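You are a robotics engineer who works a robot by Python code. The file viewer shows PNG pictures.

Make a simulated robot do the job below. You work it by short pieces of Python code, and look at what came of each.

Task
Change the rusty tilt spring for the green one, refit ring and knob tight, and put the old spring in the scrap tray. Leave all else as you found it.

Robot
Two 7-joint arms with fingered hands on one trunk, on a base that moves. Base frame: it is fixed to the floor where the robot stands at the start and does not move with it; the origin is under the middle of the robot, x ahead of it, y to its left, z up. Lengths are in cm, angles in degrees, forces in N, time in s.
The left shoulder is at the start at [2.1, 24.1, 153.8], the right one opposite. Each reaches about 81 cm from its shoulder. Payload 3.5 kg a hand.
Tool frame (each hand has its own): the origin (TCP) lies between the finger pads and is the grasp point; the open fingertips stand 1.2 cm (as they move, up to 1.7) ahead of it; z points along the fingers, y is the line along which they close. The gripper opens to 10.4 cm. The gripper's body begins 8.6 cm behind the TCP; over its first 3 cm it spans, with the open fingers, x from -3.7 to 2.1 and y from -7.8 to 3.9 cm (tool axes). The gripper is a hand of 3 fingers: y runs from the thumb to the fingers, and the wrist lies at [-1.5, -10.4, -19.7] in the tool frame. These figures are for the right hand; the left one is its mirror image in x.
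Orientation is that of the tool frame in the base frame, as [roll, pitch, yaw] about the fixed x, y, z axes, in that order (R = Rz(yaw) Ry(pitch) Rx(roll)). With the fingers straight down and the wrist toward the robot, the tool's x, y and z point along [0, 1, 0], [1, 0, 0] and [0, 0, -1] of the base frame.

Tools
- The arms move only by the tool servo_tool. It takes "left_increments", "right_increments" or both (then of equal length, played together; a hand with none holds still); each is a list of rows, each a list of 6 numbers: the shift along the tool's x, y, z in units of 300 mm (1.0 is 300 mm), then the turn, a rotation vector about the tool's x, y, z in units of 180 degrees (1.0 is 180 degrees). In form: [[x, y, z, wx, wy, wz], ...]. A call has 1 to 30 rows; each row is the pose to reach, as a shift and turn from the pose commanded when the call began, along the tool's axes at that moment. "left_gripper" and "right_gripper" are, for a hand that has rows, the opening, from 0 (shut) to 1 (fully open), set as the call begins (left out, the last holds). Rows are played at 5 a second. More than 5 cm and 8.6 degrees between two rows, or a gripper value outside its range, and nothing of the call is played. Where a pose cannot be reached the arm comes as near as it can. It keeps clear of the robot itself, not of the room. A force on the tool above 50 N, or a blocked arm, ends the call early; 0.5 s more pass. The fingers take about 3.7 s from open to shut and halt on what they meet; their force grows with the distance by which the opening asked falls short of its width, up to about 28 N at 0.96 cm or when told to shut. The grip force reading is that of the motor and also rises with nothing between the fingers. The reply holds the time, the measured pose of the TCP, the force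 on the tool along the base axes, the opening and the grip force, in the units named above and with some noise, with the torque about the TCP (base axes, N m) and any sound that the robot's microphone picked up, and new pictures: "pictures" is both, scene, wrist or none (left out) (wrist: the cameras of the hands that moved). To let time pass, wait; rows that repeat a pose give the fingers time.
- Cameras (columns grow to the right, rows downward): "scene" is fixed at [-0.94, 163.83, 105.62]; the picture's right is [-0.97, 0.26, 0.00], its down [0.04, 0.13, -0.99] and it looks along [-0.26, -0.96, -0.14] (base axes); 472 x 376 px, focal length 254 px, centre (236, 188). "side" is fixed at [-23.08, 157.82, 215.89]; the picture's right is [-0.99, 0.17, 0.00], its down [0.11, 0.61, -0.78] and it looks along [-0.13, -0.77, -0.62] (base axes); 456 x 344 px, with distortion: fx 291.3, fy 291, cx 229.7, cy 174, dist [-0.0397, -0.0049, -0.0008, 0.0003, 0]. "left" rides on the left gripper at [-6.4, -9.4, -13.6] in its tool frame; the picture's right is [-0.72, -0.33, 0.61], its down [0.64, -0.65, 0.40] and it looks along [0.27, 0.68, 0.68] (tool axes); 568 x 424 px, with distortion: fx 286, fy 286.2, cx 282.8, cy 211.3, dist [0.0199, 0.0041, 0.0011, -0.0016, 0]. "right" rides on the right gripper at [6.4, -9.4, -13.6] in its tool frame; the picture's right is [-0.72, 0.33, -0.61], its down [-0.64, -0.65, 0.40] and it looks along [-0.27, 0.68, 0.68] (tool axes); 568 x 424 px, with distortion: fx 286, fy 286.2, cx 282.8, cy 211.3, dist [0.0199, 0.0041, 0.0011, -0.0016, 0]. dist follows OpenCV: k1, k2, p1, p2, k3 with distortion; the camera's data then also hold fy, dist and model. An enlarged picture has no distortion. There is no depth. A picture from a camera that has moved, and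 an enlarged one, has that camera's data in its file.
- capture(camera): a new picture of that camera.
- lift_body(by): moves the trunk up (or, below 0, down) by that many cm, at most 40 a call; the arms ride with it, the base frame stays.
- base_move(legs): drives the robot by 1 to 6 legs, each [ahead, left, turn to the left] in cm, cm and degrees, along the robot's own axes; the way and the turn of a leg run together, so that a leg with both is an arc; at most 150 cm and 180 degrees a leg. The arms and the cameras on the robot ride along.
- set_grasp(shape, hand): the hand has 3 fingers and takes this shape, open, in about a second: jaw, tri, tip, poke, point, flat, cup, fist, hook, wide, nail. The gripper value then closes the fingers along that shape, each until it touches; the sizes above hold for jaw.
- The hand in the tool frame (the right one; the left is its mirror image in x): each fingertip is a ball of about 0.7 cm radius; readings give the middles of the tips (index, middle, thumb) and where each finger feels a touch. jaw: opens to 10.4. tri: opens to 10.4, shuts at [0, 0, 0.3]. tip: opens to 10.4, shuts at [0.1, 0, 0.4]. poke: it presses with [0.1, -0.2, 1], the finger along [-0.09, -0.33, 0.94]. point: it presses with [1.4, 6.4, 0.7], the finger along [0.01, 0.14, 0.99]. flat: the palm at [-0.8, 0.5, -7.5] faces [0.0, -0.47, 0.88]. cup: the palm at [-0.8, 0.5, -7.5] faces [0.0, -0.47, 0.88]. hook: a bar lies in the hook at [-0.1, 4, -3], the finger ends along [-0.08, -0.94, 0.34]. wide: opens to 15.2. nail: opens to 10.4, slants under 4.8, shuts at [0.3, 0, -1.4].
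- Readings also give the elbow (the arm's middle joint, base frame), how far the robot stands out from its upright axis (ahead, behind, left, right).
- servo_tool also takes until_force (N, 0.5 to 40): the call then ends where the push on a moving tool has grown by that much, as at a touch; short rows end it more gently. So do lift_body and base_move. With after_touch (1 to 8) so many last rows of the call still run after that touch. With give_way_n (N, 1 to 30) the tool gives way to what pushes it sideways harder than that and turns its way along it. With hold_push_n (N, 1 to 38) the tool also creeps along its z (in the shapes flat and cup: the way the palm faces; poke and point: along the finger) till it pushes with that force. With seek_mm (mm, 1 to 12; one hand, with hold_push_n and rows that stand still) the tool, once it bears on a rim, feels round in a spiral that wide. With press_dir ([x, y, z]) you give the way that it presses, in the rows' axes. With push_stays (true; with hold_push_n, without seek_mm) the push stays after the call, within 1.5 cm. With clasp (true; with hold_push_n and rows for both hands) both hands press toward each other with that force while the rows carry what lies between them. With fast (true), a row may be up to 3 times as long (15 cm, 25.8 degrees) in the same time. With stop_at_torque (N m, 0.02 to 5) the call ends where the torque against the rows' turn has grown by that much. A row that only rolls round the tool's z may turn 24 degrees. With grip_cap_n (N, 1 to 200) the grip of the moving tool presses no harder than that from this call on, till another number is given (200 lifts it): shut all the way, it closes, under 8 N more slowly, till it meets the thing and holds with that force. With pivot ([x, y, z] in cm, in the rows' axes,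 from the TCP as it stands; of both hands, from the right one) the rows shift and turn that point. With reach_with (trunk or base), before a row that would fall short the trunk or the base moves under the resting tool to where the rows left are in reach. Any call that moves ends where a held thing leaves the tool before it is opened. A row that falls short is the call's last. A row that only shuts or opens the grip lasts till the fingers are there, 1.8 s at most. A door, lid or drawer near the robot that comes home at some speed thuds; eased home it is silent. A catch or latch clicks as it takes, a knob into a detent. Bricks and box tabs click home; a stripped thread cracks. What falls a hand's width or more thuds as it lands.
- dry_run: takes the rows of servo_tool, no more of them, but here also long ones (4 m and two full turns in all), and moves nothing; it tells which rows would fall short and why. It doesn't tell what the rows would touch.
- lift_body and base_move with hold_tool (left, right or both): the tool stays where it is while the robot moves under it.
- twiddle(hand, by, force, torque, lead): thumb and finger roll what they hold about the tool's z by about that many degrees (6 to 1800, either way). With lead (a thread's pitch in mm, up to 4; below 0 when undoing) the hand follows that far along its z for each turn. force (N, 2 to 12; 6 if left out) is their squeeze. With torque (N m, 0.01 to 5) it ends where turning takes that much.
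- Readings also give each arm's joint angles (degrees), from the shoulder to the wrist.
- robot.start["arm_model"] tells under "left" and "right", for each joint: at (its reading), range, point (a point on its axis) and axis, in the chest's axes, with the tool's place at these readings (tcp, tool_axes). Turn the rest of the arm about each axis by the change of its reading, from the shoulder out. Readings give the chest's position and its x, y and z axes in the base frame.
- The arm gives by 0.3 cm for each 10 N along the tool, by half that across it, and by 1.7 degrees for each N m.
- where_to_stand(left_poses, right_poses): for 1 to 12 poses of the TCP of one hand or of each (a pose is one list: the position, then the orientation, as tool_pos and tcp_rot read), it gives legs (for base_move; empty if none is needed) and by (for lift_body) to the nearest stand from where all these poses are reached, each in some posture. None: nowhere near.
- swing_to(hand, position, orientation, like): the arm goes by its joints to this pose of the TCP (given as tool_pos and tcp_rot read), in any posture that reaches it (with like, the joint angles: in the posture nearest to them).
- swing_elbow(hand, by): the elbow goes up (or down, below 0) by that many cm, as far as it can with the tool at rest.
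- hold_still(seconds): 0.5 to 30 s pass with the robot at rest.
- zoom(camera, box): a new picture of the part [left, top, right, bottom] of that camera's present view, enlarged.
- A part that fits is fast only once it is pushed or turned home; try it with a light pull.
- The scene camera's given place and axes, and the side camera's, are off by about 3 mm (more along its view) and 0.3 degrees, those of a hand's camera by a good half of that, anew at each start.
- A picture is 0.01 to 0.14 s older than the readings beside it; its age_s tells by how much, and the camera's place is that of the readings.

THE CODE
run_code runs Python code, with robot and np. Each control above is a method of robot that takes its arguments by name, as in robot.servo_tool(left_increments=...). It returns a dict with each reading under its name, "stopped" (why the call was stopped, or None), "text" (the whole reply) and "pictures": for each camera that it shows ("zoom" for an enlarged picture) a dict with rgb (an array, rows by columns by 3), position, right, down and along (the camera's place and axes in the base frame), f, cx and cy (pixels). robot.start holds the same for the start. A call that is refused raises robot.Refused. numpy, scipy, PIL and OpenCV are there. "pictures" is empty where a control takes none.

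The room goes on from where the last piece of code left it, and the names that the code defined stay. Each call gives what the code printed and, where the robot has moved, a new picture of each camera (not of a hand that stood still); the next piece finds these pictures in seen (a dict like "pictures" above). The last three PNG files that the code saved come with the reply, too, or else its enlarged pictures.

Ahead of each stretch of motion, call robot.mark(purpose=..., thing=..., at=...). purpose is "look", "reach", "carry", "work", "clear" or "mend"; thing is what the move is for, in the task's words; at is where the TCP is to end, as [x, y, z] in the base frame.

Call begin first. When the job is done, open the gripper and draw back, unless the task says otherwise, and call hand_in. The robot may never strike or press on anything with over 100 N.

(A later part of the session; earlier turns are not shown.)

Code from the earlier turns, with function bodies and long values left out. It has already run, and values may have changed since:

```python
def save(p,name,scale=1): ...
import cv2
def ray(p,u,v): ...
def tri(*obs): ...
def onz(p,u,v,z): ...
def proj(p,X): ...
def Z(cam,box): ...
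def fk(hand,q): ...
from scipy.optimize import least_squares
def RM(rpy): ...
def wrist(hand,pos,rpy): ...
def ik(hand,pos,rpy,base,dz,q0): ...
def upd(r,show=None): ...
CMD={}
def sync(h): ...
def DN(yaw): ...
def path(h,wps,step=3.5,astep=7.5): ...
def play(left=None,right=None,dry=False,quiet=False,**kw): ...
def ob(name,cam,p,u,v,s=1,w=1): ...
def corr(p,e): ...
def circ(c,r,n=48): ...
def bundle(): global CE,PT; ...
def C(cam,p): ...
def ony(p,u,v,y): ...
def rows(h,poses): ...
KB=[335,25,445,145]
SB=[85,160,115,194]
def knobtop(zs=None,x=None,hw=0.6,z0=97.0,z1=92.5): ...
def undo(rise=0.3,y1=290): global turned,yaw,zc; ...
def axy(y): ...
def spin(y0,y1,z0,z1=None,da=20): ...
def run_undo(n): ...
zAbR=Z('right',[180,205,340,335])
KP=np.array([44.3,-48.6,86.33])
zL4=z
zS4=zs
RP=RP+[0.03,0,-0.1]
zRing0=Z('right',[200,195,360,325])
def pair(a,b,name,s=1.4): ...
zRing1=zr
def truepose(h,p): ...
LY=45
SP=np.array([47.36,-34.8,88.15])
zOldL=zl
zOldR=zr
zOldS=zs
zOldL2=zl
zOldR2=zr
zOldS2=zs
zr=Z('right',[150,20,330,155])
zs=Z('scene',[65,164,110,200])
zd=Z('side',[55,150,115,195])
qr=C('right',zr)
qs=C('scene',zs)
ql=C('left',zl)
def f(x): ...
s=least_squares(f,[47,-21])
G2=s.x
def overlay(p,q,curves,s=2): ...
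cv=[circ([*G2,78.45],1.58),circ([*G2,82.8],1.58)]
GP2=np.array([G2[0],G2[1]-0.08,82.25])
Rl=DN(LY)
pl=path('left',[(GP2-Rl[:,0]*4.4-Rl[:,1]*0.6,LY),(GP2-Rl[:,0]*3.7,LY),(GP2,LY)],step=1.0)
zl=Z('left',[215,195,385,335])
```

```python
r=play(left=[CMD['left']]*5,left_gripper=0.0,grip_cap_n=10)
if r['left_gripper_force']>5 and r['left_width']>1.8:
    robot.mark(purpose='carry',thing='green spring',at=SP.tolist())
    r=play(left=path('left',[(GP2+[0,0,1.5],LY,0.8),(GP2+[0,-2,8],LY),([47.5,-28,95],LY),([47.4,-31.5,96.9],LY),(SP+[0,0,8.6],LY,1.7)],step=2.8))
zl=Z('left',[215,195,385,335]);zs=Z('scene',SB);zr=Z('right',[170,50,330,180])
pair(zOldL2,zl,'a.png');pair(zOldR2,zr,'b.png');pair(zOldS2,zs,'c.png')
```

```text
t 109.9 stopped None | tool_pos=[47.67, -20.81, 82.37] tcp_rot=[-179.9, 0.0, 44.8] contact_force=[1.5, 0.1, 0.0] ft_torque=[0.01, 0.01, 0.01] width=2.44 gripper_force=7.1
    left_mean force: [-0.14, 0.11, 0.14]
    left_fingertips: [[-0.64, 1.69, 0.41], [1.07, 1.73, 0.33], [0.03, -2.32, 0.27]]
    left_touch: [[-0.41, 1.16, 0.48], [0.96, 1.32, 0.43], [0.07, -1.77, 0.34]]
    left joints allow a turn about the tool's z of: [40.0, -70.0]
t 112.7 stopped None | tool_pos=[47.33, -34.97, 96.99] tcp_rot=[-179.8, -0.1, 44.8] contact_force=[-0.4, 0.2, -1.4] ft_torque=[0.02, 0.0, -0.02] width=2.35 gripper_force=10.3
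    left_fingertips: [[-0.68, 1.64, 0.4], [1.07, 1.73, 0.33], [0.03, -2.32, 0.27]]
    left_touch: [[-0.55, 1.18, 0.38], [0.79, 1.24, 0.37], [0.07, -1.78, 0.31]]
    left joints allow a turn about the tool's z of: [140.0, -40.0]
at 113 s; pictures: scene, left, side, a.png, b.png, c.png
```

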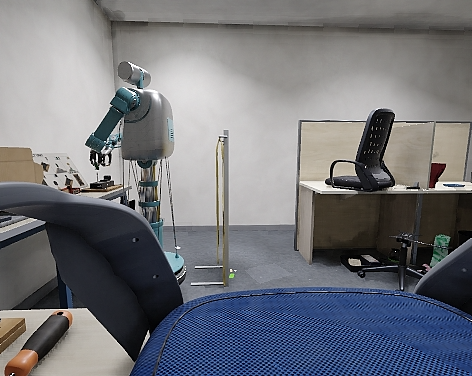

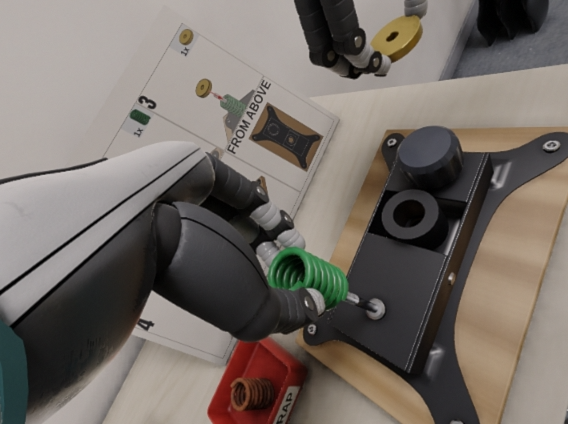

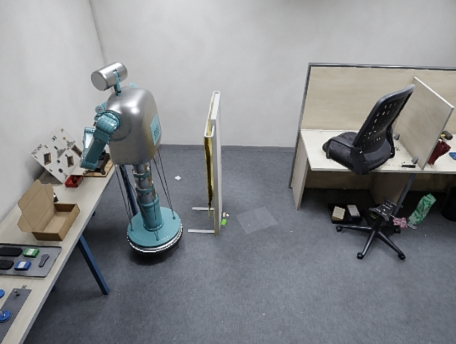

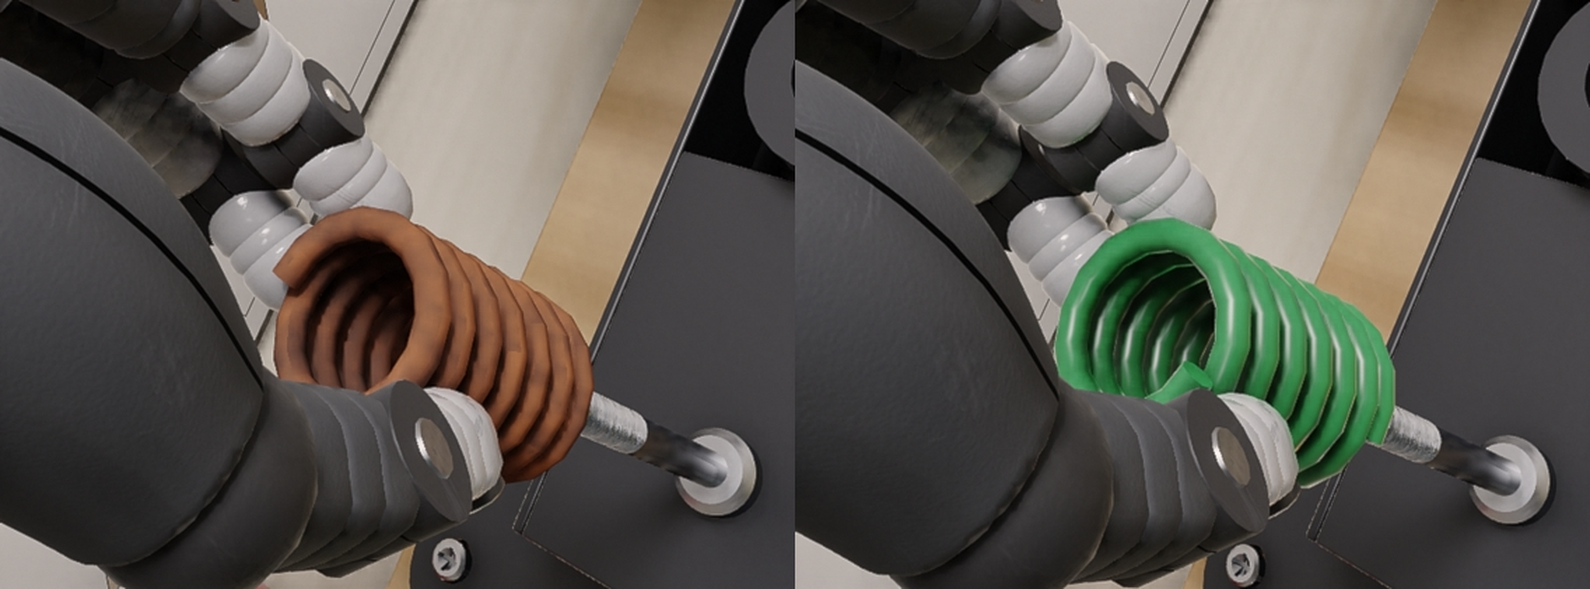

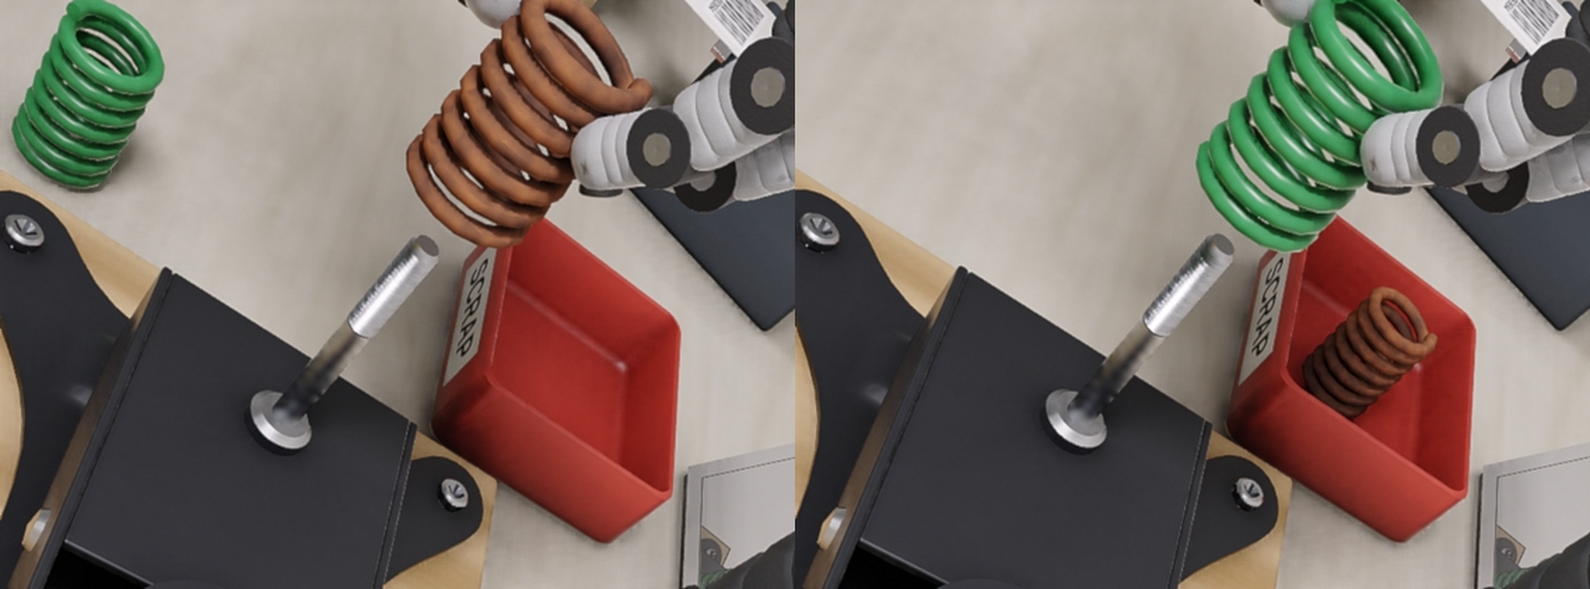

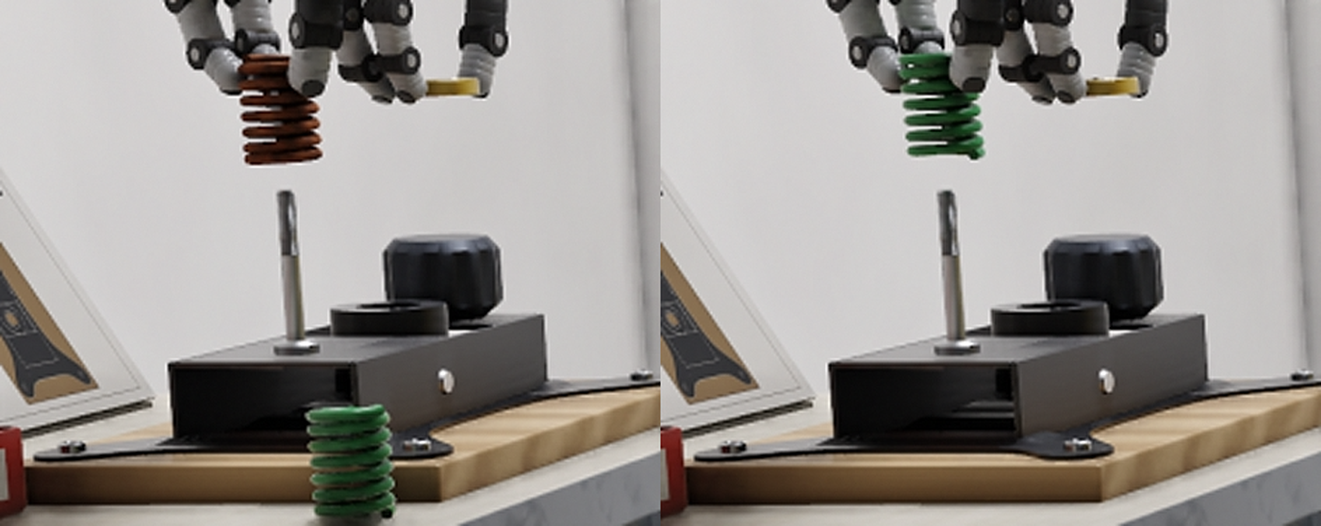

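```python
SP2=SP+[0.1,-0.04,0]
r=play(left=path('left',[(SP2+[0,0,7.6],LY,1.0),(SP2+[0,0,1.0],LY,0.5),(SP2+[0,0,-0.8],LY,0.2)]),until_force=4)
zl=Z('left',[215,195,385,335]);zs=Z('scene',SB);zr=Z('right',[130,80,290,210])
pair(zOldL,zl,'a.png');pair(zOldR,zr,'b.png');pair(zOldS,zs,'c.png',1.7)
```

```text
t 118.0 stopped stopped in row 24 (left hand): the force on the tool changed by as much as was asked; the commanded pose now lies on the row's line, as far along as the tool got | tool_pos=[47.43, -34.97, 88.08] tcp_rot=[-179.9, 0.0, 44.8] contact_force=[-0.4, -0.1, 0.6] ft_torque=[-0.02, -0.02, 0.05] width=2.28 gripper_force=10.0
    left_fingertips: [[-0.56, 1.63, 0.36], [1.07, 1.73, 0.33], [0.11, -2.24, 0.28]]
    left_touch: [[-0.42, 1.23, 0.41], [0.81, 1.25, 0.35], [0.05, -1.85, 0.32]]
    left joints allow a turn about the tool's z of: [110.0, -40.0]
    stopped in row 24 (left hand): the force on the tool changed by as much as was asked; the commanded pose now lies on the row's line, as far along as the tool got
at 118 s; pictures: scene, left, side, a.png, b.png, c.png
```

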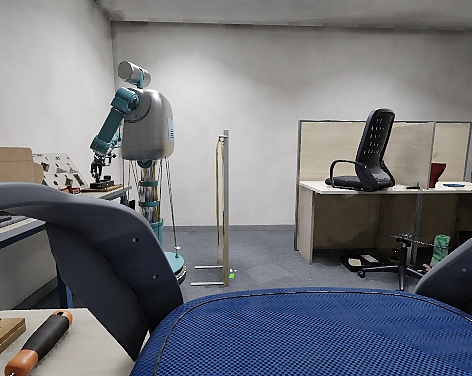

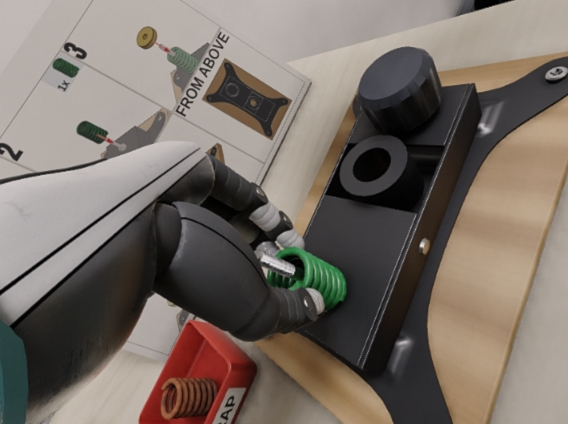

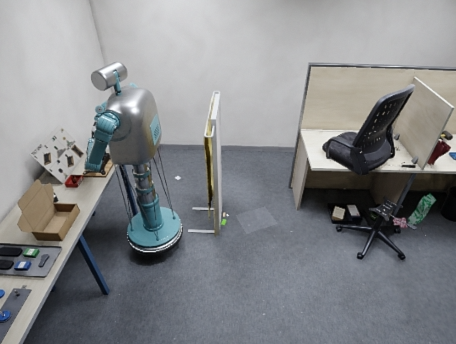

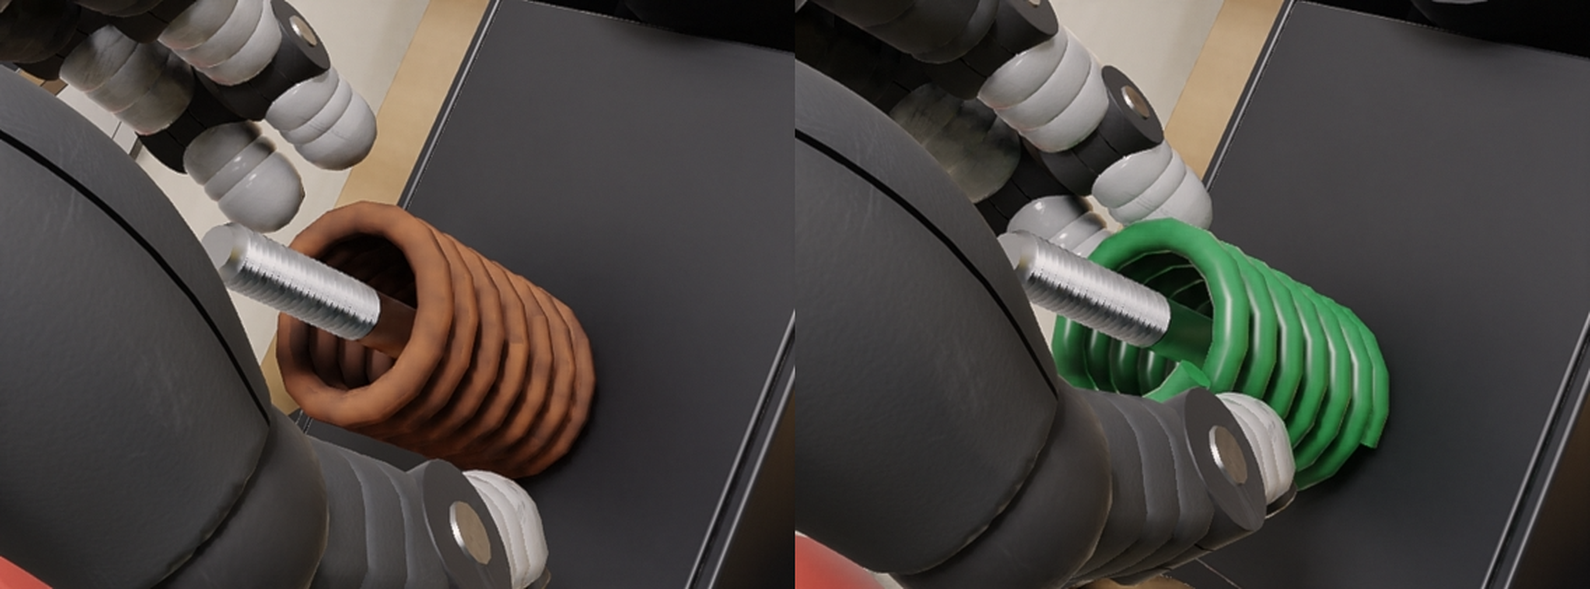

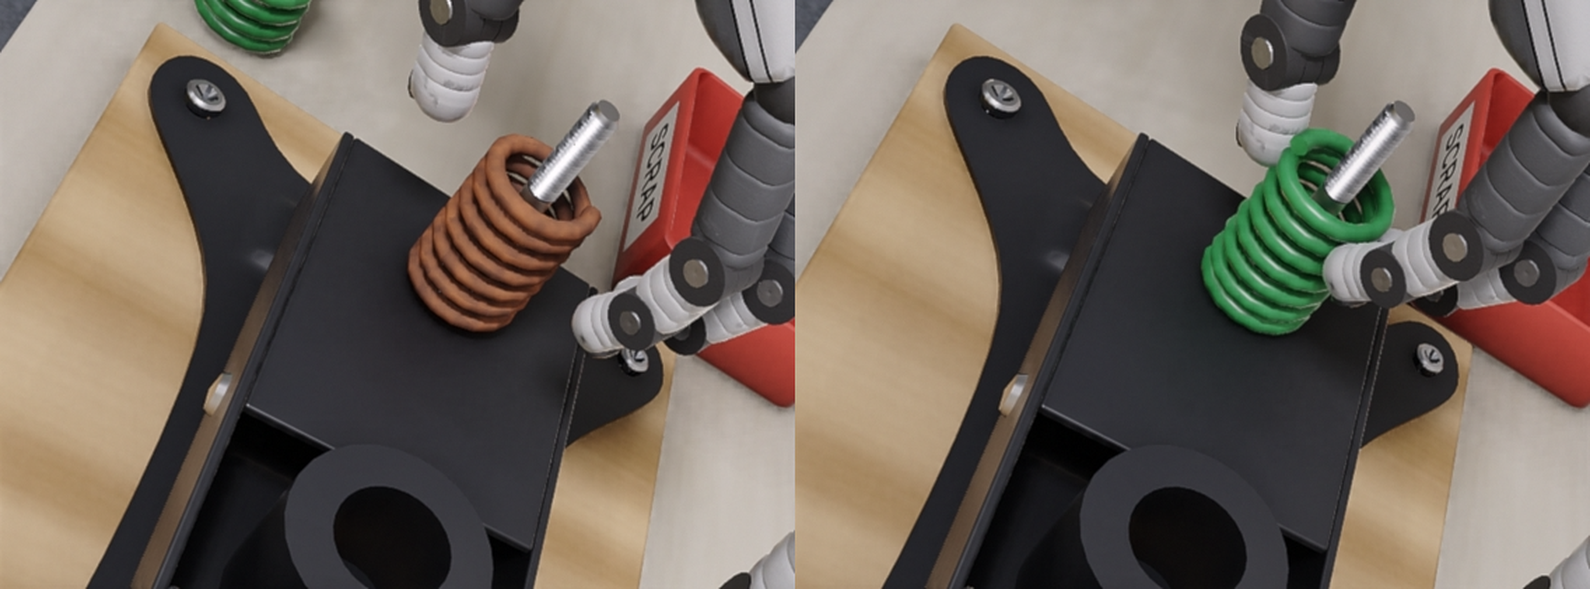

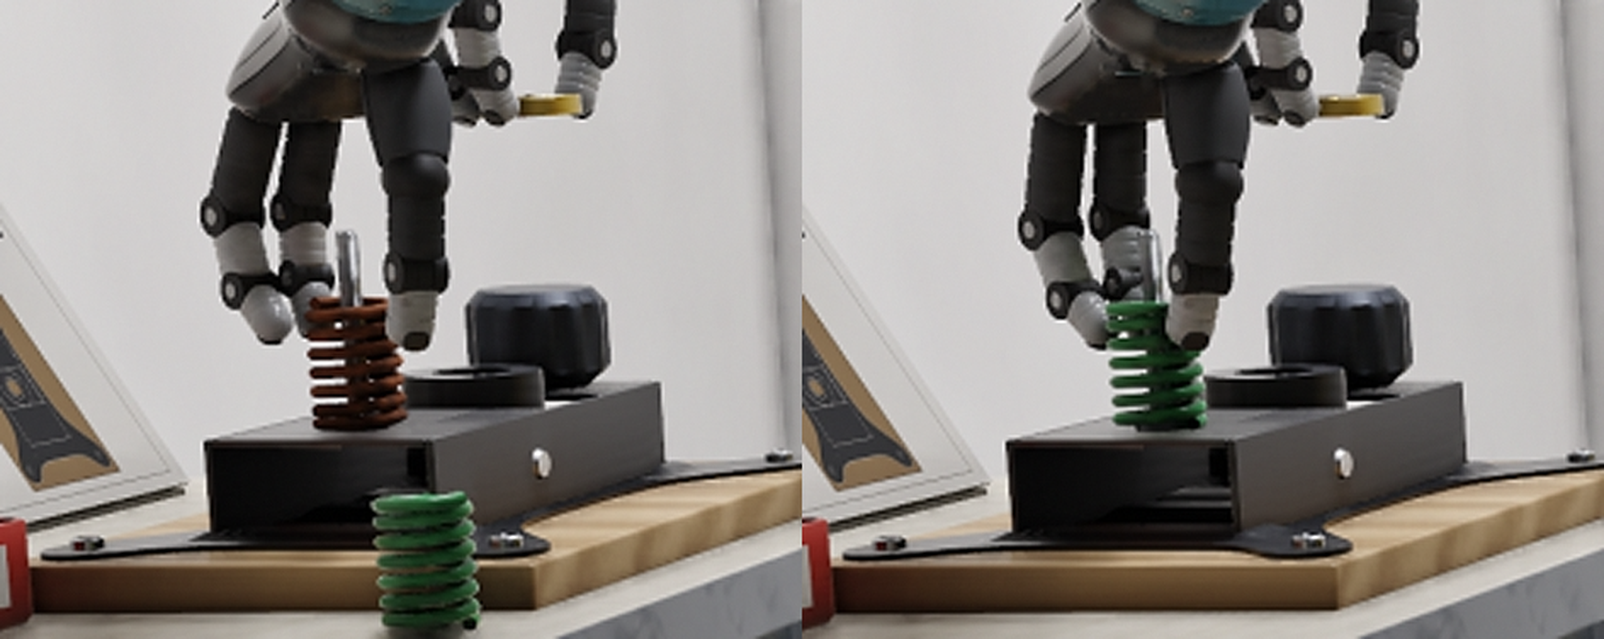

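```python
CMD['left']=(np.r_[SP2[:2],88.08],DN(LY))
LP=np.array([44.88,-11.8,101.1])
robot.mark(purpose='clear',thing='green spring',at=LP.tolist())
r=play(left=[CMD['left']]+path('left',[(SP2+[0,0,5.5],LY,1.5)]),left_gripper=0.52,quiet=True)
RP2=RP+[0.05,0.08,0]
robot.mark(purpose='carry',thing='ring',at=RP2.tolist())
pl=path('left',[([47,-30,96.5],LY),(LP,LY)],step=3.2)
pr=path('right',[(RP2+[-0.2,-1.5,4.1],150),(RP2+[0,0,3.6],150,0.9),(RP2+[0,0,2.95],150,0.4)],step=2.5)
r=play(pl,pr)
zr=Z('right',[200,195,360,325]);zl=Z('left',[350,60,430,120]);zs=Z('scene',SB)
pair(zRing1,zr,'a.png');save(zl,'b.png',2);save(zs,'c.png',2)
```

```text
t 123.2 stopped None | tool_pos=[45.06, -11.95, 100.99] tcp_rot=[-179.9, 0.0, 44.8] contact_force=[-0.6, 0.7, -1.2] ft_torque=[-0.01, -0.04, -0.02] width=5.39 gripper_force=0.0
    left_fingertips: [[-0.59, 3.39, 0.34], [1.06, 3.49, 0.37], [0.01, -3.49, 0.31]]
    left joints allow a turn about the tool's z of: [280.0, -70.0]
t 123.2 stopped None | tool_pos=[47.36, -34.66, 92.74] tcp_rot=[180.0, 0.1, 150.3] contact_force=[-0.2, -0.2, -0.8] ft_torque=[0.02, 0.01, -0.02] width=3.31 gripper_force=10.2
    right_fingertips: [[0.55, 2.31, 0.38], [-1.1, 2.2, 0.38], [0.11, -2.57, 0.27]]
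    right_touch: [[0.57, 1.97, 0.38], [-0.87, 1.87, 0.4], [0.11, -1.94, 0.25]]
    right joints allow a turn about the tool's z of: [130.0, -170.0]
at 123 s; pictures: scene, right, left, side, a.png, b.png, c.png
```

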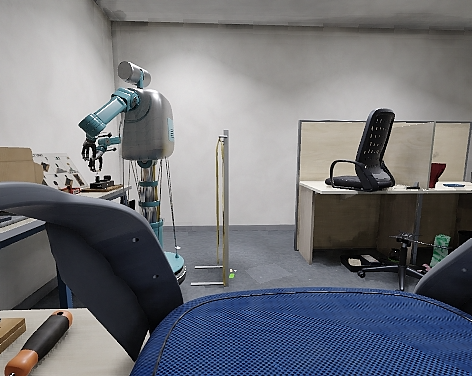

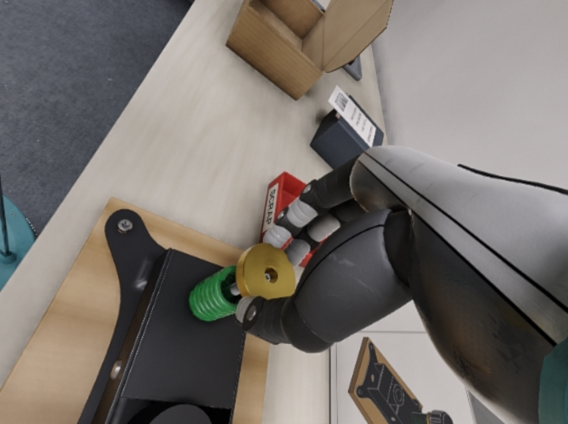

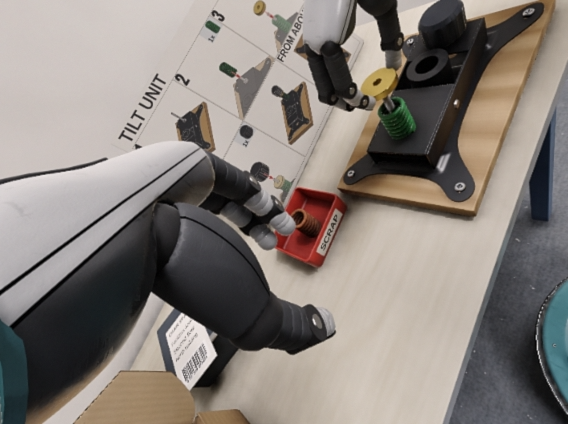

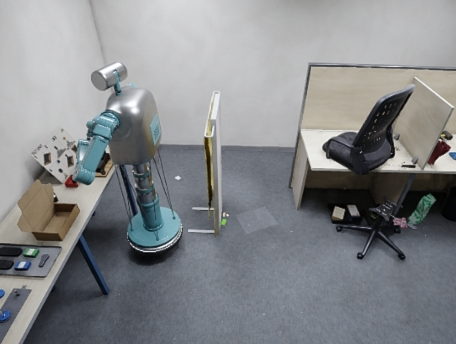

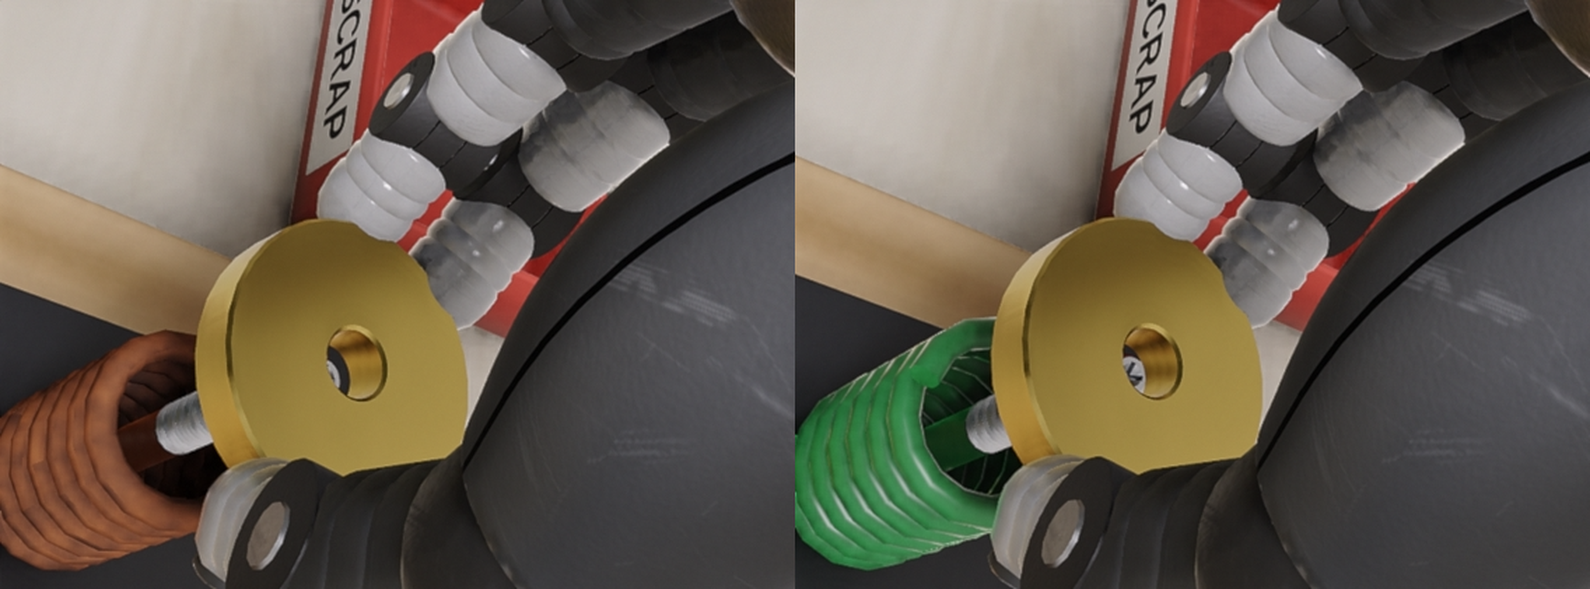

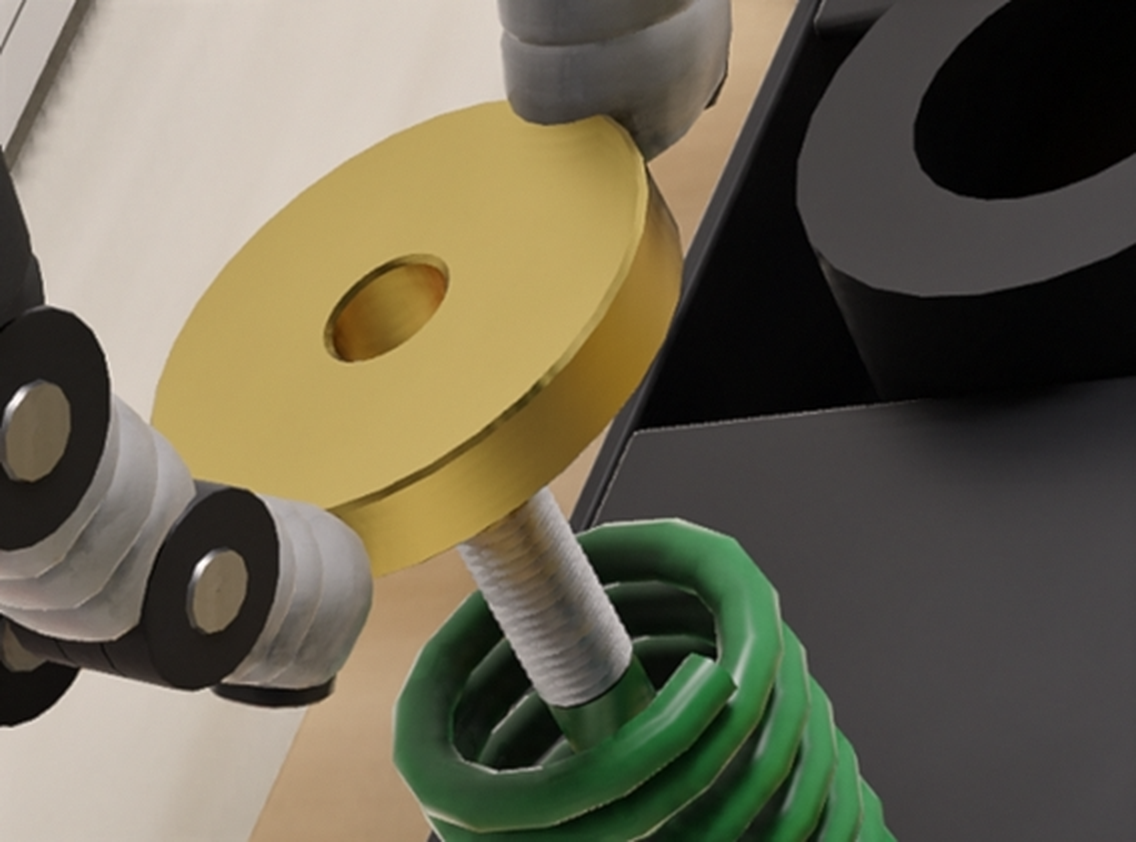

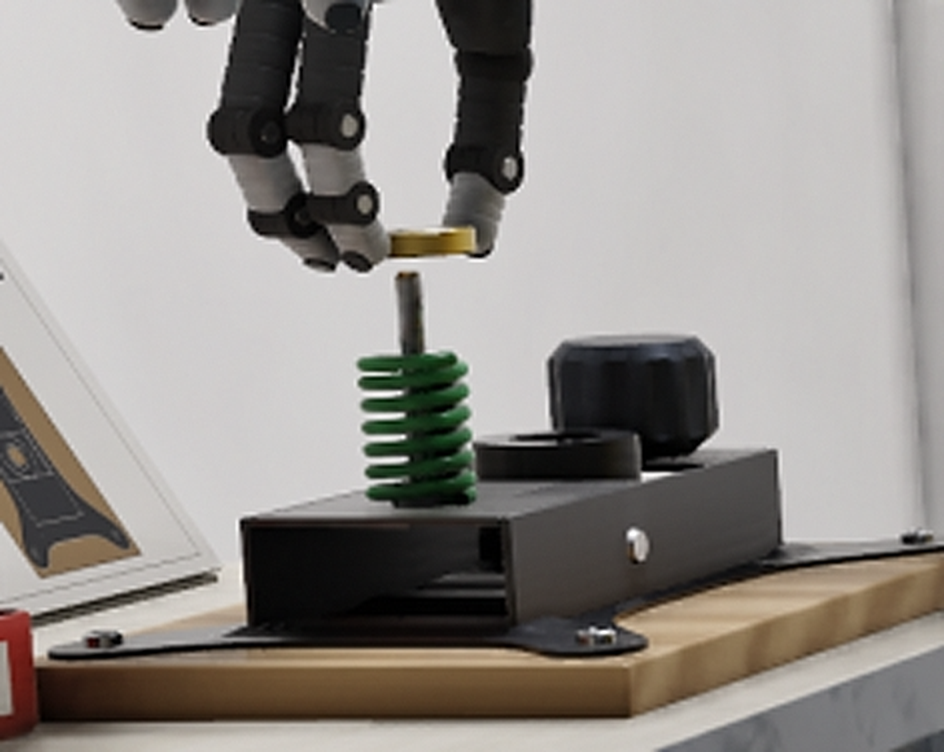

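```python
ql=C('left',zl);qr=C('right',zr);qs=C('scene',zs)
zt=ony(qs,404/2,230/2,-34.8);print('ring top scene',zt, 'right edge now',ony(qs,475/2,243/2,-34.8),'right edge seated',ony(C('scene',zS4),482/2,338/2,-34.8))
zth=ony(C('scene',zOldS2),290/1.4,255/1.4,-34.8);print('thread end',zth)
print('L hole',onz(ql,386/2,308/2,zt[2]),'stud',onz(ql,587/2,670/2,zth[2]))
print('R hole',onz(qr,357/1.4,361/1.4,zt[2]))
print('tri hole',tri((ql,386/2,308/2),(qr,357/1.4,361/1.4)))
st=PT['stud'][:2]
cv=[circ([*st,zth[2]],0.4),circ([*st,zt[2]],0.5),circ([*st,zt[2]],2.0),circ([*st,zth[2]+1],0.4)]
pair(overlay(zr,qr,cv,1.6),overlay(zl,ql,cv,1.6),'a.png',1)
```

```text
ring top scene [ 47.38 -34.8   92.85] right edge now [ 45.36 -34.8   92.4 ] right edge seated [ 45.36 -34.8   89.36]
thread end [ 47.38 -34.8   88.56]
L hole [ 47.36 -34.67  92.85] stud [ 47.34 -34.67  88.56]
R hole [ 47.41 -34.84  92.85]
tri hole (array([ 47.45, -34.81,  92.75]), [0.03, 0.03])
at 123 s; pictures: a.png
```

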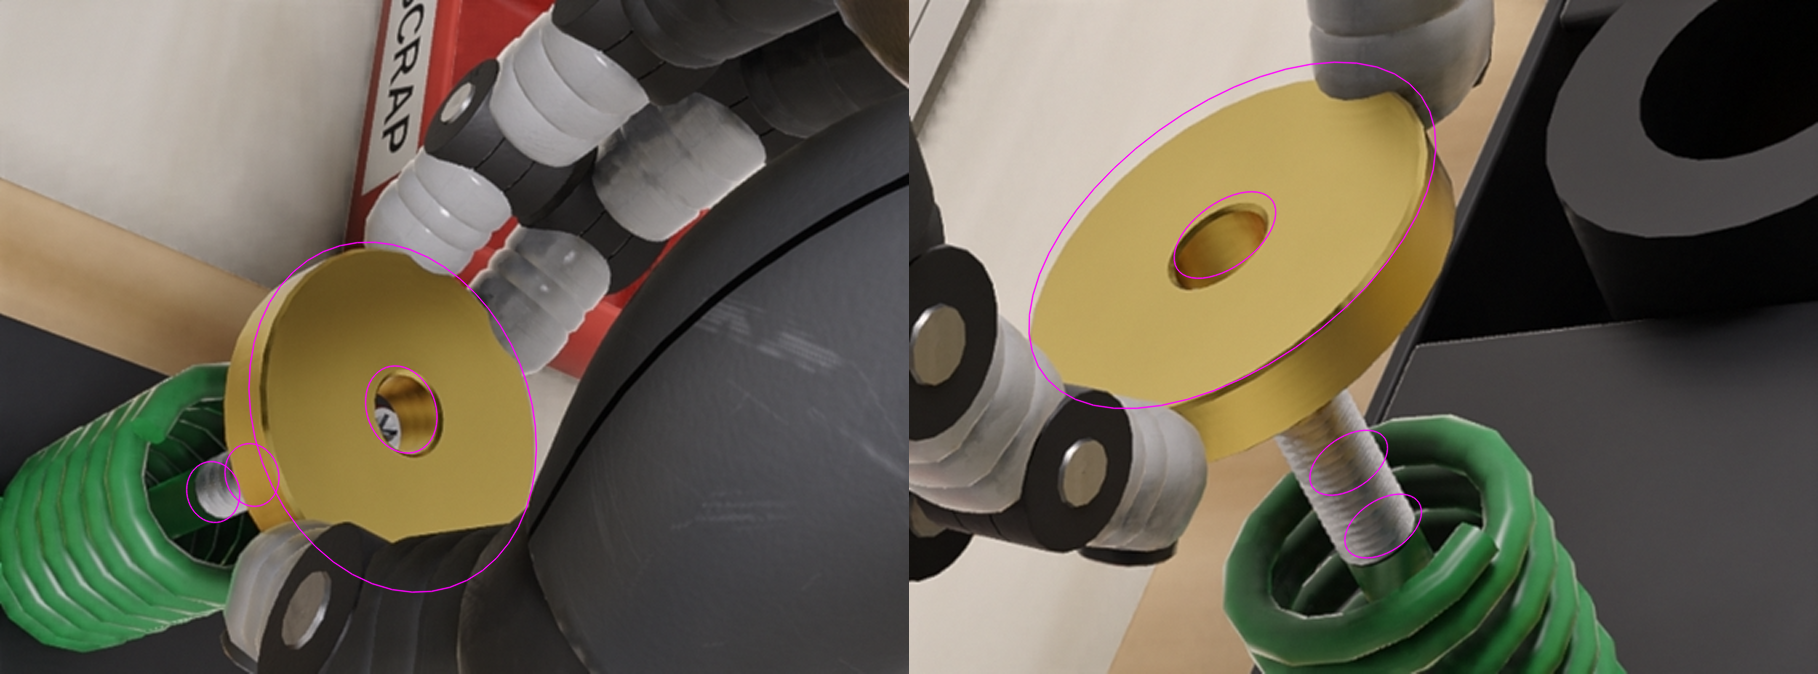

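```python
RP2=RP2+[-0.02,0,0]
r=play(right=path('right',[(RP2+[0,0,1.7],150,0.2),(RP2+[0,0,0.4],150,0.35),(RP2+[0,0,-0.6],150,0.2)]),until_force=4)
zr=Z('right',[200,195,360,325]);zl=Z('left',KB);zs=Z('scene',SB)
pair(zRing0,zr,'a.png');pair(zL4,zl,'b.png');pair(zS4,zs,'c.png',1.7)
```

```text
t 127.0 stopped stopped in row 16 (right hand): the force on the tool changed by as much as was asked; the commanded pose now lies on the row's line, as far along as the tool got | tool_pos=[47.38, -34.7, 89.63] tcp_rot=[180.0, 0.1, 150.3] contact_force=[0.3, -1.0, -0.3] ft_torque=[0.03, -0.01, 0.01] width=3.38 gripper_force=10.1
    right_fingertips: [[0.55, 2.31, 0.38], [-1.1, 2.2, 0.38], [0.07, -2.58, 0.29]]
    right_touch: [[0.47, 1.81, 0.37], [-0.8, 1.7, 0.38], [0.03, -1.99, 0.27]]
    right joints allow a turn about the tool's z of: [130.0, -170.0]
    stopped in row 16 (right hand): the force on the tool changed by as much as was asked; the commanded pose now lies on the row's line, as far along as the tool got
at 127 s; pictures: scene, right, side, a.png, b.png, c.png
```

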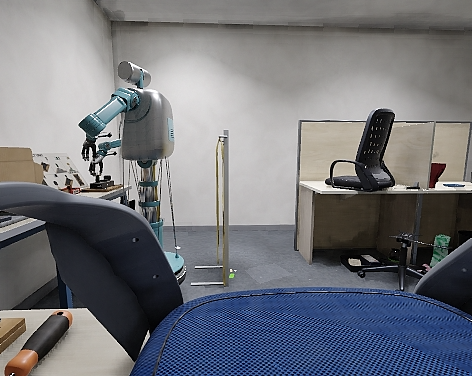

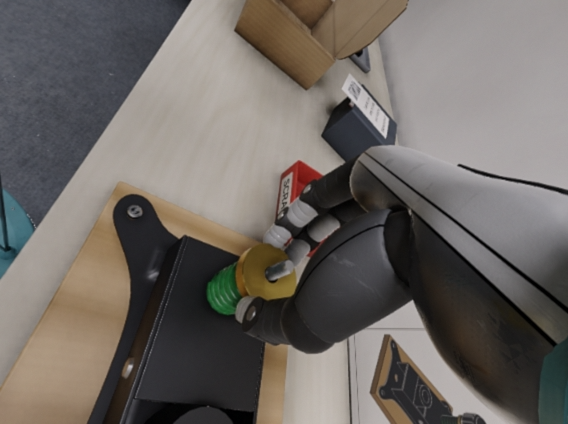

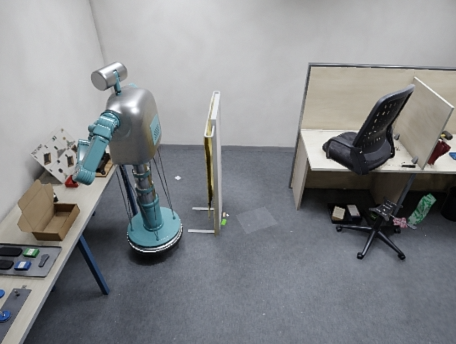

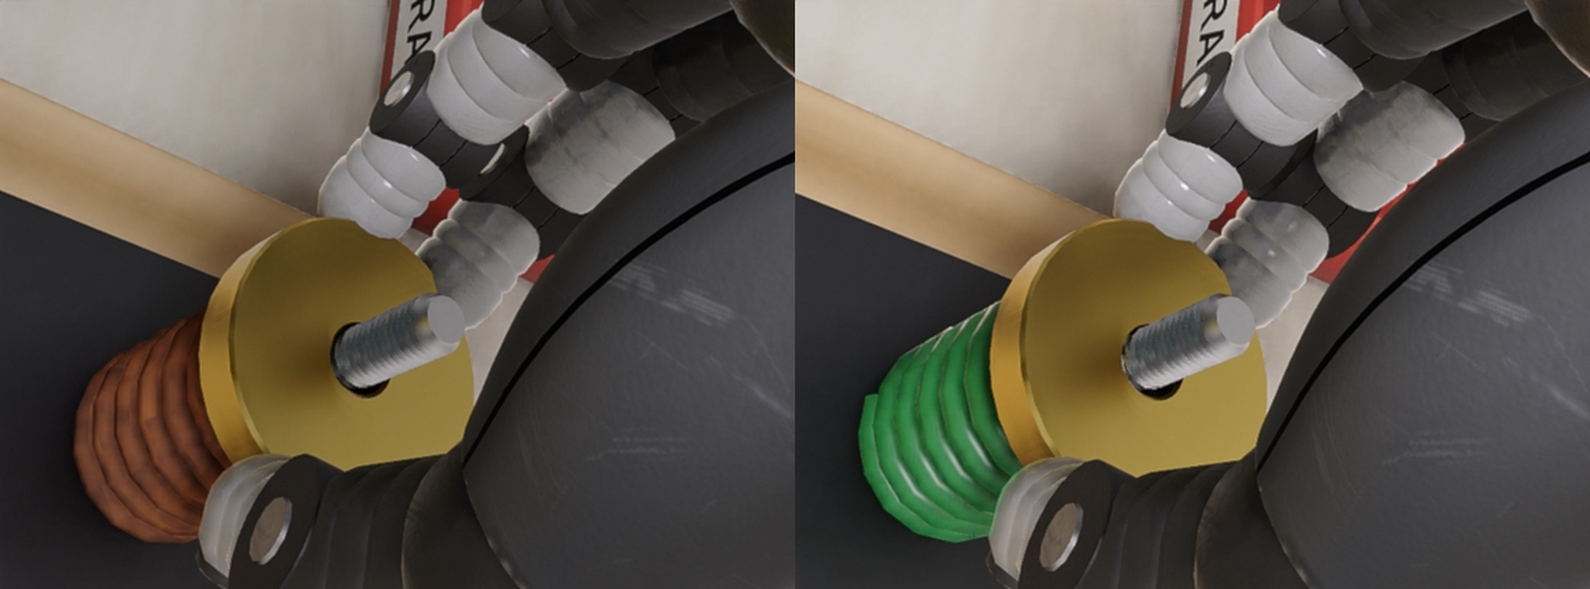

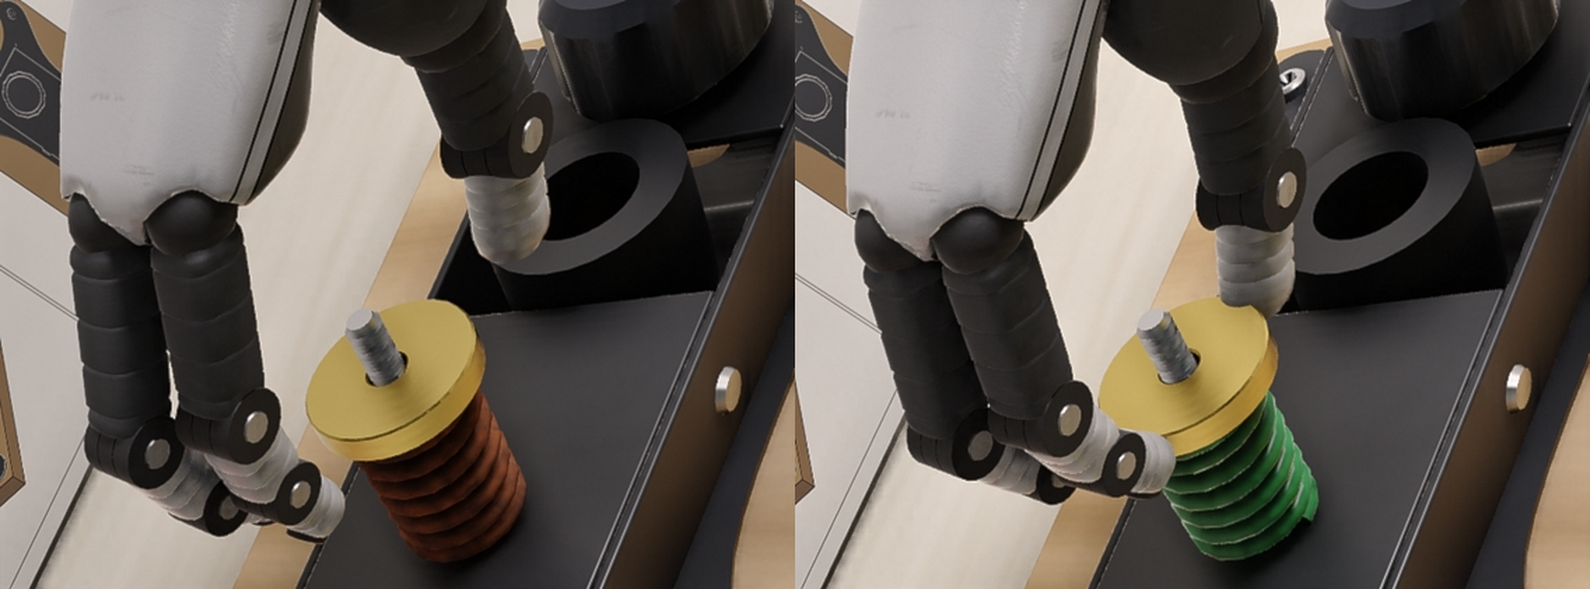

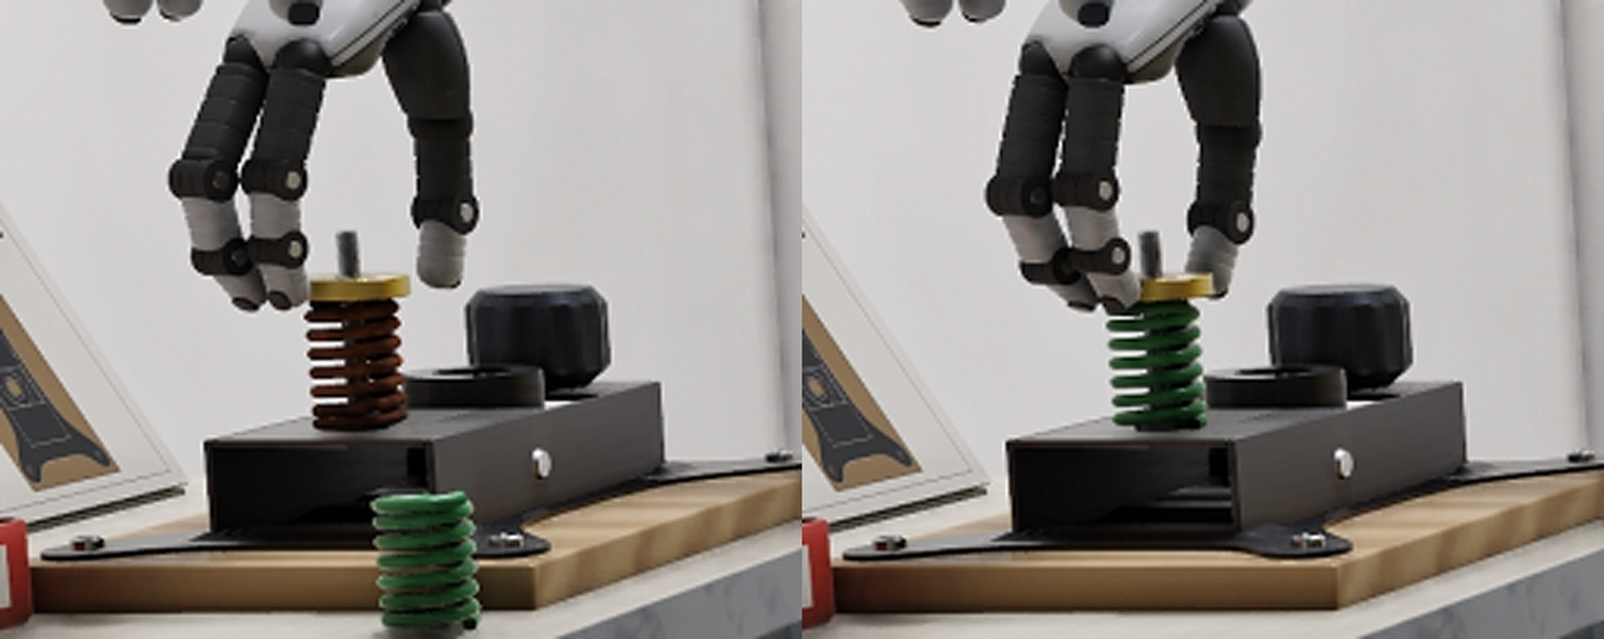

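```python
CMD['right']=(np.r_[RP2[:2],89.7],DN(150))
KP2=KP+[0.03,0,0.05]
robot.mark(purpose='reach',thing='knob',at=KP2.tolist())
pr=[CMD['right']]+path('right',[(RP2+[0,0,3.6],153,1.3),([45,-45,93],228),(KP2+[0,0,4],258),(KP2,258,1.1)],step=3,astep=8.4)
r=play(right=pr,right_gripper=0.66)
zr=Z('right',[180,205,340,335]);pair(zAbR,zr,'a.png')
```

```text
t 132.8 stopped None | tool_pos=[44.17, -48.74, 86.21] tcp_rot=[-179.8, 0.0, -102.0] contact_force=[0.2, 0.2, 0.0] ft_torque=[0.0, -0.02, 0.01] width=6.6 gripper_force=0.1
    right_fingertips: [[0.61, 4.1, 0.43], [-1.12, 4.21, 0.41], [0.09, -4.31, 0.28]]
    right joints allow a turn about the tool's z of: [110.0, -50.0]
at 133 s; pictures: scene, right, side, a.png
```

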